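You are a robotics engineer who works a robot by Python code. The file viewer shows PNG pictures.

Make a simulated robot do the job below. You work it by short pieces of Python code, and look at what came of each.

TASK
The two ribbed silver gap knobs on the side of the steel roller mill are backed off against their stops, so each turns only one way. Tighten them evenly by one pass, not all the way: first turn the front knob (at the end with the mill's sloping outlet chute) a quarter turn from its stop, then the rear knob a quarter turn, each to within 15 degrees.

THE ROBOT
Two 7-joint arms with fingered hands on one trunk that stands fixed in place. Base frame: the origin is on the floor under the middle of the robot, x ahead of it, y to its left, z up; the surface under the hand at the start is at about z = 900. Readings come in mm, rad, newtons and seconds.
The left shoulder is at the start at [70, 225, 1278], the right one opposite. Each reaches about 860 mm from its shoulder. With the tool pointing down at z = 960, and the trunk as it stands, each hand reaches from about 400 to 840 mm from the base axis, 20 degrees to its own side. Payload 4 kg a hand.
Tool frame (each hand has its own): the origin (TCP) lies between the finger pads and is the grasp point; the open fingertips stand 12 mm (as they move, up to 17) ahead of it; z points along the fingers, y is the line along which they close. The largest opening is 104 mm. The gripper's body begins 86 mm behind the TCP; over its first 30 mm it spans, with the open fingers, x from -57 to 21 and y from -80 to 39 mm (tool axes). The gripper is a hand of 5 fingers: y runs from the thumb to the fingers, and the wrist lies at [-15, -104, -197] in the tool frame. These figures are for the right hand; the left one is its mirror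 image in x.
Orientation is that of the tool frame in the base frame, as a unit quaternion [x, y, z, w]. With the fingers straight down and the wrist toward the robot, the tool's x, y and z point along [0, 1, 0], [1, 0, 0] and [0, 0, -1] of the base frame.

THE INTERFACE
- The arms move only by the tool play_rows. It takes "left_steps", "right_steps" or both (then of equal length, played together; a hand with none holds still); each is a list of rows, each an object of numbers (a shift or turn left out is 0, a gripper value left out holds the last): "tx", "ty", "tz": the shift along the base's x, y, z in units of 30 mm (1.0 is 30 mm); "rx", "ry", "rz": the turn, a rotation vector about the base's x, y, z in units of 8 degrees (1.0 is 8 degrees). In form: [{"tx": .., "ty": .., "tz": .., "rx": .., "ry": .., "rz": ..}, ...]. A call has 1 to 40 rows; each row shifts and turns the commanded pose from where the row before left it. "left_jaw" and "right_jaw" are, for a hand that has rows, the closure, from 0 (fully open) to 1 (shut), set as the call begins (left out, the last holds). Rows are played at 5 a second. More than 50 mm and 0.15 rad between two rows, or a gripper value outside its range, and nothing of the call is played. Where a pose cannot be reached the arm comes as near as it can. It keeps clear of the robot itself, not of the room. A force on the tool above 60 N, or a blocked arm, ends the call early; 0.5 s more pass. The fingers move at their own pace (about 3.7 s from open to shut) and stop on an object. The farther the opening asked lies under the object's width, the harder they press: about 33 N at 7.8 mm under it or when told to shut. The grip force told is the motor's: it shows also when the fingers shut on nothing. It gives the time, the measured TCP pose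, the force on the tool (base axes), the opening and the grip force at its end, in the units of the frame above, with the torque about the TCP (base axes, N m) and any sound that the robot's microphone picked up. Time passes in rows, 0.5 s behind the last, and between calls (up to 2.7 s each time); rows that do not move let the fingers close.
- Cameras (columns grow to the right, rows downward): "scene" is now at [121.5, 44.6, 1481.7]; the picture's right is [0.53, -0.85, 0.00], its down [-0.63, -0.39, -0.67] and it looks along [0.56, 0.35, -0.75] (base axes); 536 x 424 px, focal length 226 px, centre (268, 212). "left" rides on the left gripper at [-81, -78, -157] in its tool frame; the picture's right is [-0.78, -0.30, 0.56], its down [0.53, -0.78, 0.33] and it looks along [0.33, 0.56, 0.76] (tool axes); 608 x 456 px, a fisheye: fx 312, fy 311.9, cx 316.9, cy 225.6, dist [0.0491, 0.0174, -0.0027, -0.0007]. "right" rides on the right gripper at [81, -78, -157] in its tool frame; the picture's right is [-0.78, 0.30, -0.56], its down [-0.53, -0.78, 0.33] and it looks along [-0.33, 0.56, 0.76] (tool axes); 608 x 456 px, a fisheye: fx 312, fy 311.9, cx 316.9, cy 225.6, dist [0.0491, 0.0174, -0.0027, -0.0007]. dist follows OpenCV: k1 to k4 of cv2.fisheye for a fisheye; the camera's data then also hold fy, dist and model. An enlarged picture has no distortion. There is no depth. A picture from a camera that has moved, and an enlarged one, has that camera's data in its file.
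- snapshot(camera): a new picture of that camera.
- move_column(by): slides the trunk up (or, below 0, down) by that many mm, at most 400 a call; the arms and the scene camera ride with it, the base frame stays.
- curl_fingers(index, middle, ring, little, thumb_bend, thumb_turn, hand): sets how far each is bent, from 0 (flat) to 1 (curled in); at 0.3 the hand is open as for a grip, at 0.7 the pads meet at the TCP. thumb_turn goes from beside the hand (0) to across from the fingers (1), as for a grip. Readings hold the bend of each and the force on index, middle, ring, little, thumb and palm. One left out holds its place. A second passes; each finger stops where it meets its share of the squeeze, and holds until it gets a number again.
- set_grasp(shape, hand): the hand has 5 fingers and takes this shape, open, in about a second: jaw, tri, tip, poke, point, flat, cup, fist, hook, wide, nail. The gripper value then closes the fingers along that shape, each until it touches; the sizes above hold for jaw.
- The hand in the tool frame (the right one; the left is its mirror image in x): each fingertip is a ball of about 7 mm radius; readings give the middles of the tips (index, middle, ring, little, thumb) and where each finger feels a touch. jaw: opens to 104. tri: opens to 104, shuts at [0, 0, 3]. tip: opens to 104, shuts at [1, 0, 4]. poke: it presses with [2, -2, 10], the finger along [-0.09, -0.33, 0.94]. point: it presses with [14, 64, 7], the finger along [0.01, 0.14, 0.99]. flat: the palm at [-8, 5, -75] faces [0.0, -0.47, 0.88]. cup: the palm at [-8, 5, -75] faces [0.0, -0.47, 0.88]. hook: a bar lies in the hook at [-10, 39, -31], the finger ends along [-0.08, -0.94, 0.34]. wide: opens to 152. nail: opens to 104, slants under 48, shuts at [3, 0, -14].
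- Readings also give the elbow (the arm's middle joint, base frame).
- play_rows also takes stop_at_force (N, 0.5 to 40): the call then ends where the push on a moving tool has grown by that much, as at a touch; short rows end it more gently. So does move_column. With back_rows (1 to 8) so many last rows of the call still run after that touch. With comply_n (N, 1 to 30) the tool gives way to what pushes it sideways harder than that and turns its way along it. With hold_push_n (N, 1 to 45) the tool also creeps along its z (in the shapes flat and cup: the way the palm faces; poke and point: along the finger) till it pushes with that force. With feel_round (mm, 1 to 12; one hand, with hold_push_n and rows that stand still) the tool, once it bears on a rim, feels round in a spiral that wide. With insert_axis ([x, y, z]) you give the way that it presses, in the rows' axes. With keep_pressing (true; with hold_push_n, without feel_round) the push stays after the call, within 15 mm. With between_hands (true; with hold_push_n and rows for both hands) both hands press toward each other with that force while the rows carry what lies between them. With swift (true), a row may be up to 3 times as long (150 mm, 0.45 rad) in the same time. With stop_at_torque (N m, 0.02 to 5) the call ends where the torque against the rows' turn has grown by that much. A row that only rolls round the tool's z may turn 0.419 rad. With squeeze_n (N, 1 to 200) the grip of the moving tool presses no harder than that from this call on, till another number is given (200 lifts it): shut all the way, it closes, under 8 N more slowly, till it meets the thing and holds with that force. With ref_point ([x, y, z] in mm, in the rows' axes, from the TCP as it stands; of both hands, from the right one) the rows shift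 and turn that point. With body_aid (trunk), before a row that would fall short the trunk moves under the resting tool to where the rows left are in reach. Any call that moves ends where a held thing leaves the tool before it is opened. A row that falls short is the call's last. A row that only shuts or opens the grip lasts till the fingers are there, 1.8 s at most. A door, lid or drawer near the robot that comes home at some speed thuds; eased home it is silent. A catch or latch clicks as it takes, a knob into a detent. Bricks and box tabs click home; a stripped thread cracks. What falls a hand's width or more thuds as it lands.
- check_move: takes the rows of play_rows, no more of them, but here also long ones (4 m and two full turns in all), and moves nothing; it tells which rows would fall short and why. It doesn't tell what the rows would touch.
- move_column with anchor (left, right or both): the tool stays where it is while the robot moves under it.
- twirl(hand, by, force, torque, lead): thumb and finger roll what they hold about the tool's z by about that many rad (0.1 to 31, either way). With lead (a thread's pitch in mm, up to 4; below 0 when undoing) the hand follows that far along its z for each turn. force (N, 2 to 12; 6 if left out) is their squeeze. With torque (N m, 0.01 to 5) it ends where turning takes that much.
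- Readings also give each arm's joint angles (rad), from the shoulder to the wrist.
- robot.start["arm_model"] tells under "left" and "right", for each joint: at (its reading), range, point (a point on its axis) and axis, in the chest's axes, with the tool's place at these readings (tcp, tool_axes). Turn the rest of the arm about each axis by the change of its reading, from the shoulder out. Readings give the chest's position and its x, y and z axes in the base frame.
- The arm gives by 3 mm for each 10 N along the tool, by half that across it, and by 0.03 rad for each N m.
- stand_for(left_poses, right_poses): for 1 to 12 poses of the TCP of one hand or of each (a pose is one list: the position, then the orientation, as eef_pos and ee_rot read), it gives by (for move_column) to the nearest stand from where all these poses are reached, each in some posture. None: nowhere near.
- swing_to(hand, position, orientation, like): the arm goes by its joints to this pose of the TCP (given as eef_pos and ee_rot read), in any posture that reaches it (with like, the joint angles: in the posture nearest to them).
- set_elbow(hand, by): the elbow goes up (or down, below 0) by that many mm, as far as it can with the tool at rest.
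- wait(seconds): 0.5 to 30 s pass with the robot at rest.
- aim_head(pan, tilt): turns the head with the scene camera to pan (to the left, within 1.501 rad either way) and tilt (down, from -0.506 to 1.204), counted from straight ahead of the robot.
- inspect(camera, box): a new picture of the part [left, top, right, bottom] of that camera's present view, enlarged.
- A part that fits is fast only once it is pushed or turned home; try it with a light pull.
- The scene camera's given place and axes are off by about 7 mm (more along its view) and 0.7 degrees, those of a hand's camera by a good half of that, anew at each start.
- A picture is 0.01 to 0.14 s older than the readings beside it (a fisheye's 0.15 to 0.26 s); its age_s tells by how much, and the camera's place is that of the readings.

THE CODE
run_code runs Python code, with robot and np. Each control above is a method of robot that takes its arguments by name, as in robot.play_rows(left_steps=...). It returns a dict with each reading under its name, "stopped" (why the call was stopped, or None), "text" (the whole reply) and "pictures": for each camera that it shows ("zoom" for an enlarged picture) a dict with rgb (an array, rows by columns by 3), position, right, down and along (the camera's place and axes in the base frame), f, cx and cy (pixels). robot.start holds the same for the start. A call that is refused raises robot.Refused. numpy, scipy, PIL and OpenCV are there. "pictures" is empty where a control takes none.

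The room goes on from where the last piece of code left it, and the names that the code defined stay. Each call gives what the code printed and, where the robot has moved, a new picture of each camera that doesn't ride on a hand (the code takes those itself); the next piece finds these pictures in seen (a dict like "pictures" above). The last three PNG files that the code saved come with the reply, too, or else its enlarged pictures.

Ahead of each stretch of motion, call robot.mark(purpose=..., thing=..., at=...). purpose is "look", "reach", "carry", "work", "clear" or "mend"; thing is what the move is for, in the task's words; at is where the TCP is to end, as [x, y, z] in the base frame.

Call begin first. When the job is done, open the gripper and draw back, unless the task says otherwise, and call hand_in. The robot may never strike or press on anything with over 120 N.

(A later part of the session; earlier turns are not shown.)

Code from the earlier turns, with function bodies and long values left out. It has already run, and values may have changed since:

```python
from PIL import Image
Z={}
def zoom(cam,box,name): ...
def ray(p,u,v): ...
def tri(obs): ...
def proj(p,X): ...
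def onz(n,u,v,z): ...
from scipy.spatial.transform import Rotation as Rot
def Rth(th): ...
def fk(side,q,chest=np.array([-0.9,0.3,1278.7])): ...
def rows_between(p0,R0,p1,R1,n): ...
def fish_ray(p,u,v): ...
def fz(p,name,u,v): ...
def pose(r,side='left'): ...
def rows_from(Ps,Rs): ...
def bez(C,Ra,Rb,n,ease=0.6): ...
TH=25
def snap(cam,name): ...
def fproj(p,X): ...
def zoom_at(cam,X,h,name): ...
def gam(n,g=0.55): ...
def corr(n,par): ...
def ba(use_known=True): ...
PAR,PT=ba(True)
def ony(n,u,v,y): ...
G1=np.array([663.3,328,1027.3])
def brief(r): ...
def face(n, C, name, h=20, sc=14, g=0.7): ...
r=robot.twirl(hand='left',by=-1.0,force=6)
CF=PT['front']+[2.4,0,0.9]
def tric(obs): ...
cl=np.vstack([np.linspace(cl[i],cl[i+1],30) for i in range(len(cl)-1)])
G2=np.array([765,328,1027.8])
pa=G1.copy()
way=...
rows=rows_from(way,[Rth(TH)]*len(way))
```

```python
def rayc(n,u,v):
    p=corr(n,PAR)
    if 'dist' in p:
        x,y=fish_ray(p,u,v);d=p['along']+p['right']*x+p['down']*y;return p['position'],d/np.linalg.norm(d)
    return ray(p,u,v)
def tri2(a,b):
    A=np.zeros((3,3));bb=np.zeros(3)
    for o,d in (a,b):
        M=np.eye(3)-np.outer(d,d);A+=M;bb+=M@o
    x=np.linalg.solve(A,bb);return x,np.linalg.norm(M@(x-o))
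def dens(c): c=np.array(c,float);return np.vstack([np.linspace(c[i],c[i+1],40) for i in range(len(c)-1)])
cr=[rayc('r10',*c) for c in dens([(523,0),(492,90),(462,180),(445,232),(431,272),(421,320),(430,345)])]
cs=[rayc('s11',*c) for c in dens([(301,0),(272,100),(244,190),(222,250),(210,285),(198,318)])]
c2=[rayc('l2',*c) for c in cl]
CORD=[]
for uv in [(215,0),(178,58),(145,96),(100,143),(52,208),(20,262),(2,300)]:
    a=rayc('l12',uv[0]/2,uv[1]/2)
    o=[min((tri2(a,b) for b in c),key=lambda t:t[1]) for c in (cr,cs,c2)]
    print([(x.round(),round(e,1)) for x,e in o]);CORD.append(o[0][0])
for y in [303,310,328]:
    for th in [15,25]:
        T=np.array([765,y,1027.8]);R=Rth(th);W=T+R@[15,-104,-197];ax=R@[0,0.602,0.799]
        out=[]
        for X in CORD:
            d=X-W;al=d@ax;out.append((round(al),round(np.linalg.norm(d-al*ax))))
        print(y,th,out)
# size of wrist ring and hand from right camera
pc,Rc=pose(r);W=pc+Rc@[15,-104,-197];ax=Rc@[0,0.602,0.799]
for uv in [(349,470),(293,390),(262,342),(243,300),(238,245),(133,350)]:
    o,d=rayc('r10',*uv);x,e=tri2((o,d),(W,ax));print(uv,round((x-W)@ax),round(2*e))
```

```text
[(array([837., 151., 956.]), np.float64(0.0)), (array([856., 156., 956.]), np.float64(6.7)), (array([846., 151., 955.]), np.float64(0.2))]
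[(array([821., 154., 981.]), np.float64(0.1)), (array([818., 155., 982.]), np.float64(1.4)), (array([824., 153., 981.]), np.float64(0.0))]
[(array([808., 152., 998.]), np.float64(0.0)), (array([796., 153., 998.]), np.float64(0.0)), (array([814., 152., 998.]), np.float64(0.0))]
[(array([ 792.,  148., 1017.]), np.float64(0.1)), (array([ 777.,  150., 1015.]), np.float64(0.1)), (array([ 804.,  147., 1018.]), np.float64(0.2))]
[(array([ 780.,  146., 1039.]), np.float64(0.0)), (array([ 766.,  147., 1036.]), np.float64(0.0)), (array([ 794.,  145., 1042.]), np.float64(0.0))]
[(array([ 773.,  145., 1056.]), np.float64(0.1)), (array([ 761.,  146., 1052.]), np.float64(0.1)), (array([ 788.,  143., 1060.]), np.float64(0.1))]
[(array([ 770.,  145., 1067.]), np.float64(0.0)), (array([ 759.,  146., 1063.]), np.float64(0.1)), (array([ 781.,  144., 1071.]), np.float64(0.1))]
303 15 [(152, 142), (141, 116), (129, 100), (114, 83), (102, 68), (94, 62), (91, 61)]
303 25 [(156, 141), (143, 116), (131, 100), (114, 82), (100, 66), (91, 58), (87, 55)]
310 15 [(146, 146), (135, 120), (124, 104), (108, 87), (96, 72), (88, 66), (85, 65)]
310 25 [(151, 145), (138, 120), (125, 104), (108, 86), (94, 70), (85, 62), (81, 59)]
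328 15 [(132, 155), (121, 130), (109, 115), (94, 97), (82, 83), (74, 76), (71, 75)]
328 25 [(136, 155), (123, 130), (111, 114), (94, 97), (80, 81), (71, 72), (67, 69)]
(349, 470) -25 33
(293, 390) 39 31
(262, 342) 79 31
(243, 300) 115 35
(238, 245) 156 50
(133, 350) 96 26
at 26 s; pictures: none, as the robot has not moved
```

```python
def RR(th,yaw): return Rot.from_euler('z',yaw,degrees=True).as_matrix()@Rth(th)
x0,y0,z0=G1
way=[(x0,y0,z0,25,0),(x0,y0-0.5,z0,25,0),(x0,y0-3,z0,25,0),(x0,y0-9,z0,25,0),(x0+0.5,y0-16,z0,25,0),(x0+3,y0-22,z0,25,0),(x0+12,302,z0,24.5,0),(x0+28,301,z0,24,0),(x0+47,301,z0,23,-1),(x0+66,302,z0,22,-2.5),(x0+83,303,z0,21,-4),(x0+95,305,1027.6,20.5,-4.5),(763.5,309,1027.8,20,-4),(765,314,1027.8,20,-3),(765,319,1027.8,20,-1.8),(765,323,1027.8,20,-0.9),(765,326,1027.8,20,-0.3),(765,328,1027.8,20,0)]
rows=rows_from([np.array(w[:3],float) for w in way],[RR(*w[3:]) for w in way])
ck=robot.check_move(left_steps=rows)['text'];print(ck)
assert ck.startswith('every row')
robot.mark(purpose='reach',thing='rear gap knob',at=G2.tolist())
r=robot.play_rows(left_steps=rows,left_jaw=0.55)
brief(r)
CR=CF+[100,0,0]
zoom_at('left',CR,60,'l13');Image.fromarray(gam('l13',0.7)).save('l13.png')
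zoom_at('right',[705,324,1028],45,'r11')
_=face('l13',CR,'f3')
```

```text
every row is in reach
left fingertips at the last pose, as now bent (base frame): [[785.0, 331.0, 1017.0], [764.0, 279.0, 1037.0], [767.0, 270.0, 1053.0], [771.0, 264.0, 1064.0], [746.0, 331.0, 1038.0]]
time_s: 30.4
left_eef_pos: [765.8, 328.2, 1027.1]
left_ee_rot: [0.58, 0.406, 0.406, -0.578]
left_ft_force: [0.2, -0.6, 0.5]
left_moment: [-0.05, -0.02, 0.0]
left_grip_width: 43.3
left_gripper_force: 0.0
left_shape: tip
left_bend: [0.52, 0.93, 0.95, 0.96, 0.53, 1.0]
left_finger forces: [0.1, 0.0, 0.0, 0.0, 0.1, 0.0]
left_fingertips: [[-0.9, 30.5, 3.7], [8.1, -4.3, -46.9], [25.5, -7.1, -55.9], [35.8, -7.5, -61.8], [0.2, -31.4, 2.9]]
left_joint angles: [1.389, 0.14, -1.682, 0.607, 0.183, -1.389, -0.087]
left_elbow: [393.5, 254.9, 1147.2]
left joints allow a turn about the tool's z of: [0.349, -0.698]
chest position: [0.6, 0.1, 1208.4]
stopped None
l13 4.81 times; it has an f, cx and cy of its own (608, 608, 3) {'position': array([665. , 170.4, 977.5]), 'right': array([-0.542,  0.557, -0.629]), 'down': array([-0.546,  0.335,  0.768]), 'along': array([0.638, 0.76 , 0.122]), 'f': 1500.4, 'cx': 313.5, 'cy': 12.5, 'age_s': 0.202}
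r11 2.65 times; it has an f, cx and cy of its own (608, 608, 3) {'position': array([ 441. ,   41.1, 1378.9]), 'right': array([ 0.296, -0.777,  0.556]), 'down': array([-0.777, -0.534, -0.333]), 'along': array([ 0.556, -0.333, -0.761]), 'f': 827.3, 'cx': 1241.3, 'cy': 976.0, 'age_s': 0.198}
at 30 s; pictures: scene, l13.png, r11.png, f3.png
```

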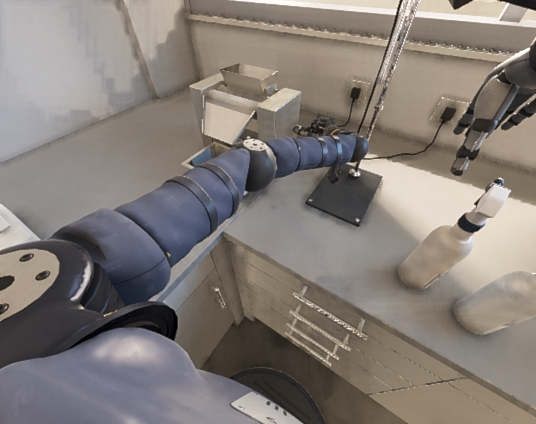

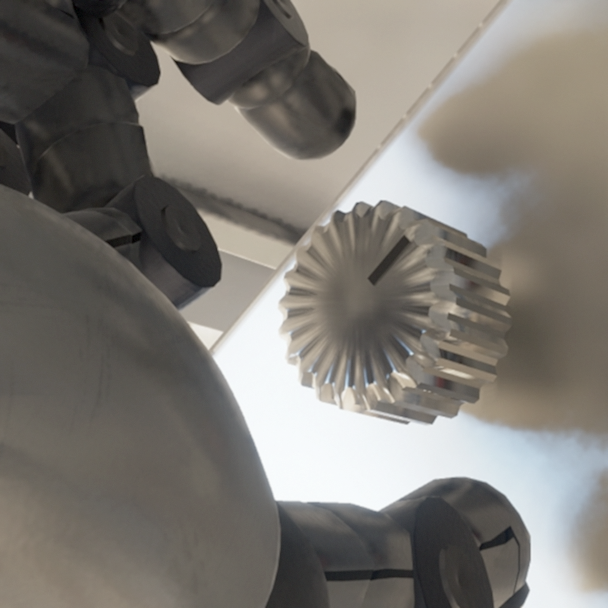

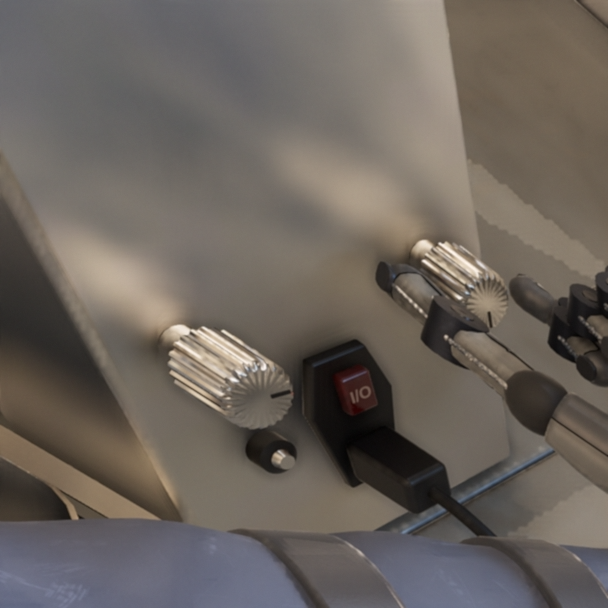

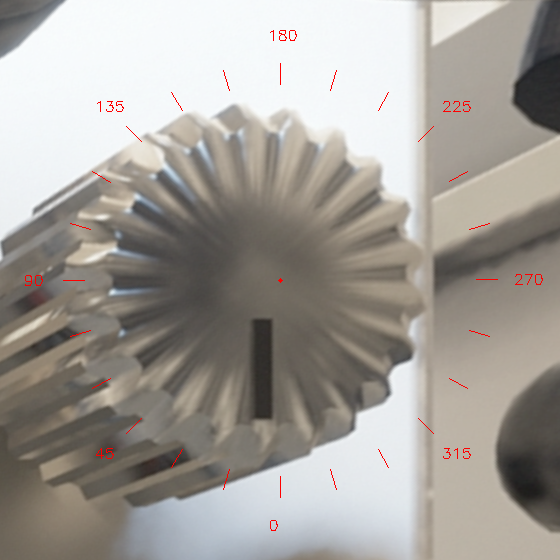

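```python
robot.mark(purpose='work',thing='rear gap knob',at=G2.tolist())
r=robot.twirl(hand='left',by=-1.05,force=6)
brief(r)
CR=CF+[98.7,0,0.4]
zoom_at('left',CR,60,'l14');Image.fromarray(gam('l14',0.7)).save('l14.png')
zoom_at('right',[705,324,1028],45,'r12')
_=face('l14',CR,'f4')
```

```text
time_s: 40.0
left_eef_pos: [765.8, 328.1, 1027.1]
left_ee_rot: [0.58, 0.406, 0.406, -0.578]
left_ft_force: [-0.6, 0.7, 0.1]
left_mean force: [-0.48, 0.28, 0.13]
left_moment: [0.01, -0.02, 0.01]
left_grip_width: 24.8
left_gripper_force: 0.0
left_shape: tip
left_bend: [0.6, 0.95, 0.97, 0.98, 0.64, 1.0]
left_finger forces: [0.0, 0.0, 0.1, 0.0, 0.1, 0.0]
left_fingertips: [[-7.7, 19.4, 3.6], [7.9, -2.6, -50.7], [25.9, -7.0, -58.3], [36.6, -7.4, -64.4], [7.9, -20.2, 2.9]]
left_joint angles: [1.389, 0.14, -1.682, 0.609, 0.183, -1.389, -0.087]
left_elbow: [393.5, 254.9, 1147.2]
chest position: [0.6, -0.0, 1208.4]
fingers rolled: -1.065
strokes: 3
stopped None
l14 4.80 times; it has an f, cx and cy of its own (608, 608, 3) {'position': array([665. , 170.3, 977.5]), 'right': array([-0.542,  0.558, -0.629]), 'down': array([-0.546,  0.335,  0.768]), 'along': array([0.639, 0.759, 0.123]), 'f': 1498.8, 'cx': 308.5, 'cy': 2.5, 'age_s': 0.232}
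r12 2.65 times; it has an f, cx and cy of its own (608, 608, 3) {'position': array([ 441.1,   40.9, 1378.9]), 'right': array([ 0.296, -0.777,  0.556]), 'down': array([-0.777, -0.534, -0.333]), 'along': array([ 0.556, -0.333, -0.761]), 'f': 827.3, 'cx': 1241.3, 'cy': 976.0, 'age_s': 0.196}
at 40 s; pictures: scene, l14.png, r12.png, f4.png
```

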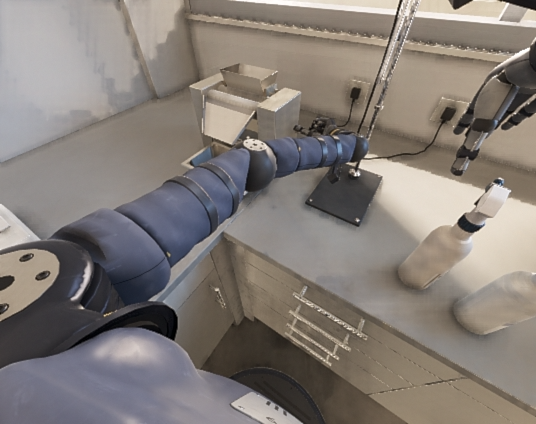

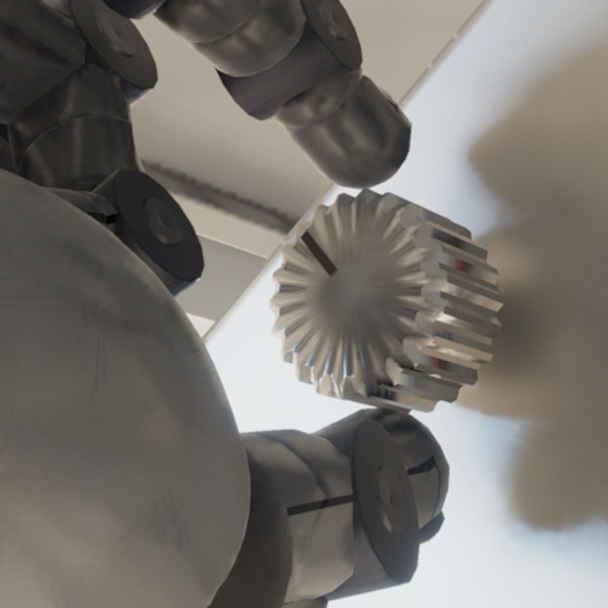

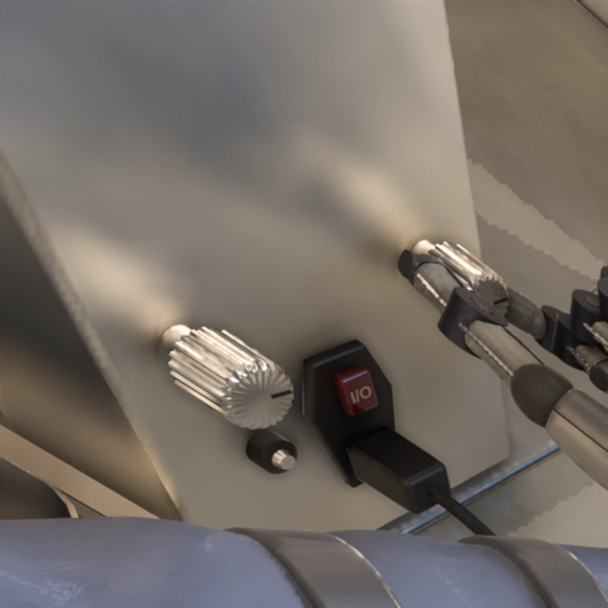

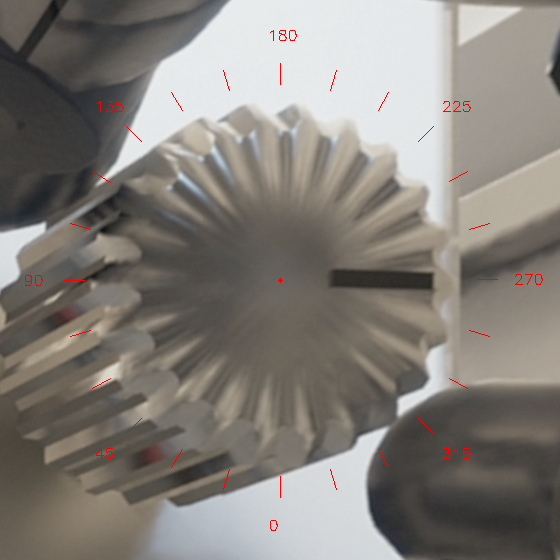

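```python
z=1027.8
way=[(765,328,z,20,0),(765,327.5,z,20,0),(765,325,z,20,-0.5),(765,319,z,20,-1.8),(764.5,312,z,20,-3.2),(762,305,z,20,-4.5),(755,298,z,20,-5.5),(742,289,z+1,20,-6.5),(724,279,z+4,20,-7.5),(704,269,z+8,20,-8.5),(685,261,z+12,20,-9.2),(671,255,z+15,20,-9.7),(663,251.5,z+17,20,-10),(660,250,z+18,20,-10)]
rows=rows_from([np.array(w[:3],float) for w in way],[RR(*w[3:]) for w in way])
ck=robot.check_move(left_steps=rows)['text'];print(ck)
assert ck.startswith('every row')
robot.mark(purpose='clear',thing='rear gap knob',at=list(way[-1][:3]))
r=robot.play_rows(left_steps=rows,left_jaw=0.0)
brief(r)
zoom_at('right',[705,324,1028],45,'r13')
zoom_at('right',PT['front'],14,'r14');zoom_at('right',PT['rear'],14,'r15');zoom_at('left',CF,25,'l15')
ims=[face('r14',PT['front'],'f5',sc=10,g=1),face('r15',PT['rear'],'f6',sc=10,g=1),face('l15',CF,'f7',sc=10)]
Image.fromarray(np.hstack(ims)).save('final.png')
zoom('scene',[170,40,400,240],'s12')
Image.fromarray(Z['r13']['rgb']).save('r13b.png')
```

```text
every row is in reach
left fingertips at the last pose, as now bent (base frame): [[677.0, 250.0, 1031.0], [651.0, 199.0, 1054.0], [652.0, 192.0, 1071.0], [655.0, 184.0, 1083.0], [644.0, 255.0, 1060.0]]
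time_s: 43.8
left_eef_pos: [660.4, 250.1, 1045.7]
left_ee_rot: [0.613, 0.353, 0.455, -0.541]
left_ft_force: [-1.1, 0.4, -0.4]
left_moment: [0.0, 0.03, 0.01]
left_grip_width: 103.3
left_gripper_force: 0.0
left_shape: tip
left_bend: [0.3, 0.93, 0.95, 0.96, 0.33, 0.98]
left_finger forces: [0.0, 0.0, 0.0, 0.0, 0.1, 0.0]
left_fingertips: [[0.1, 58.5, 1.6], [8.4, -4.1, -46.9], [24.2, -7.2, -54.5], [36.7, -7.7, -61.5], [-0.1, -58.8, 1.8]]
left_joint angles: [1.45, 0.387, -1.742, 1.471, 0.19, -1.819, 0.012]
left_elbow: [381.2, 329.7, 1166.4]
left joints allow a turn about the tool's z of: [1.571, -1.92]
chest position: [0.6, -0.0, 1208.2]
stopped None
r13 2.67 times; it has an f, cx and cy of its own (608, 608, 3) {'position': array([ 441. ,   41. , 1378.9]), 'right': array([ 0.296, -0.776,  0.556]), 'down': array([-0.777, -0.535, -0.333]), 'along': array([ 0.556, -0.333, -0.761]), 'f': 831.8, 'cx': 1240.7, 'cy': 977.9, 'age_s': 0.204}
r14 7.27 times; it has an f, cx and cy of its own (608, 608, 3) {'position': array([ 441. ,   41. , 1378.9]), 'right': array([ 0.296, -0.776,  0.556]), 'down': array([-0.777, -0.535, -0.333]), 'along': array([ 0.556, -0.333, -0.761]), 'f': 2268.1, 'cx': 3004.9, 'cy': 1901.8, 'age_s': 0.204}
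r15 7.27 times; it has an f, cx and cy of its own (608, 608, 3) {'position': array([ 441. ,   41. , 1378.9]), 'right': array([ 0.296, -0.776,  0.556]), 'down': array([-0.777, -0.535, -0.333]), 'along': array([ 0.556, -0.333, -0.761]), 'f': 2268.1, 'cx': 2386.2, 'cy': 2162.3, 'age_s': 0.204}
l15 7.27 times; it has an f, cx and cy of its own (608, 608, 3) {'position': array([533.8, 112. , 996.1]), 'right': array([-0.438,  0.64 , -0.631]), 'down': array([-0.482,  0.425,  0.766]), 'along': array([0.759, 0.64 , 0.122]), 'f': 2268.1, 'cx': -249.0, 'cy': -183.6, 'age_s': 0.207}
s12 2.12 times; it has an f, cx and cy of its own (424, 536, 3) {'position': array([ 121.5,   44.4, 1411.5]), 'right': array([ 0.528, -0.849, -0.   ]), 'down': array([-0.634, -0.394, -0.665]), 'along': array([ 0.565,  0.351, -0.747]), 'f': 479.4, 'cx': 232.0, 'cy': 364.6, 'age_s': 0.045}
at 44 s; pictures: scene, final.png, s12.png, r13b.png
```

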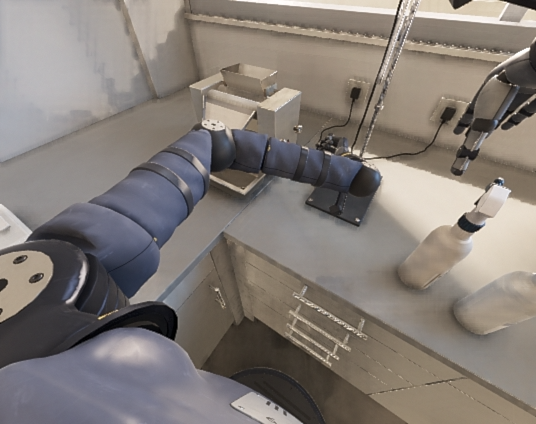

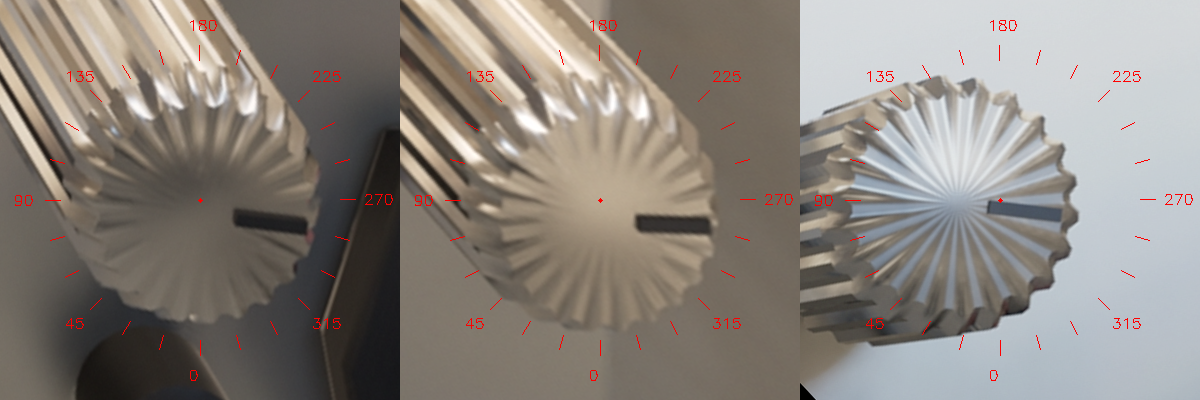

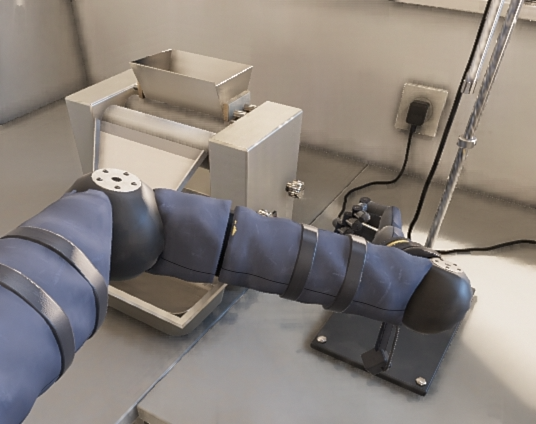

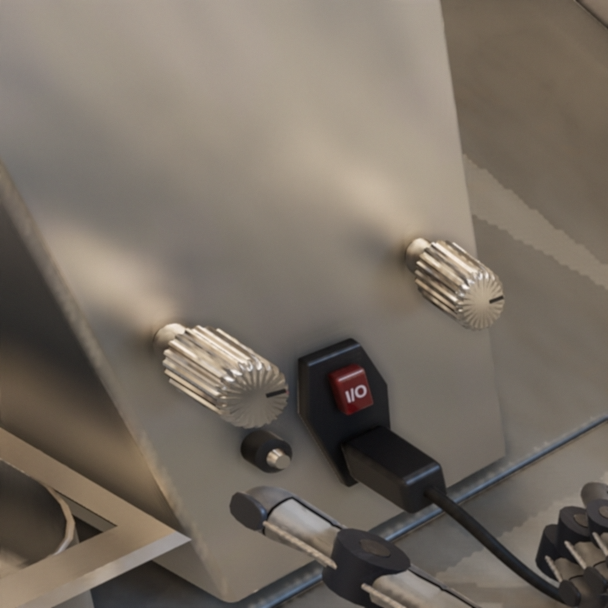

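Request:
hand_in()

```text
Handed in.
```

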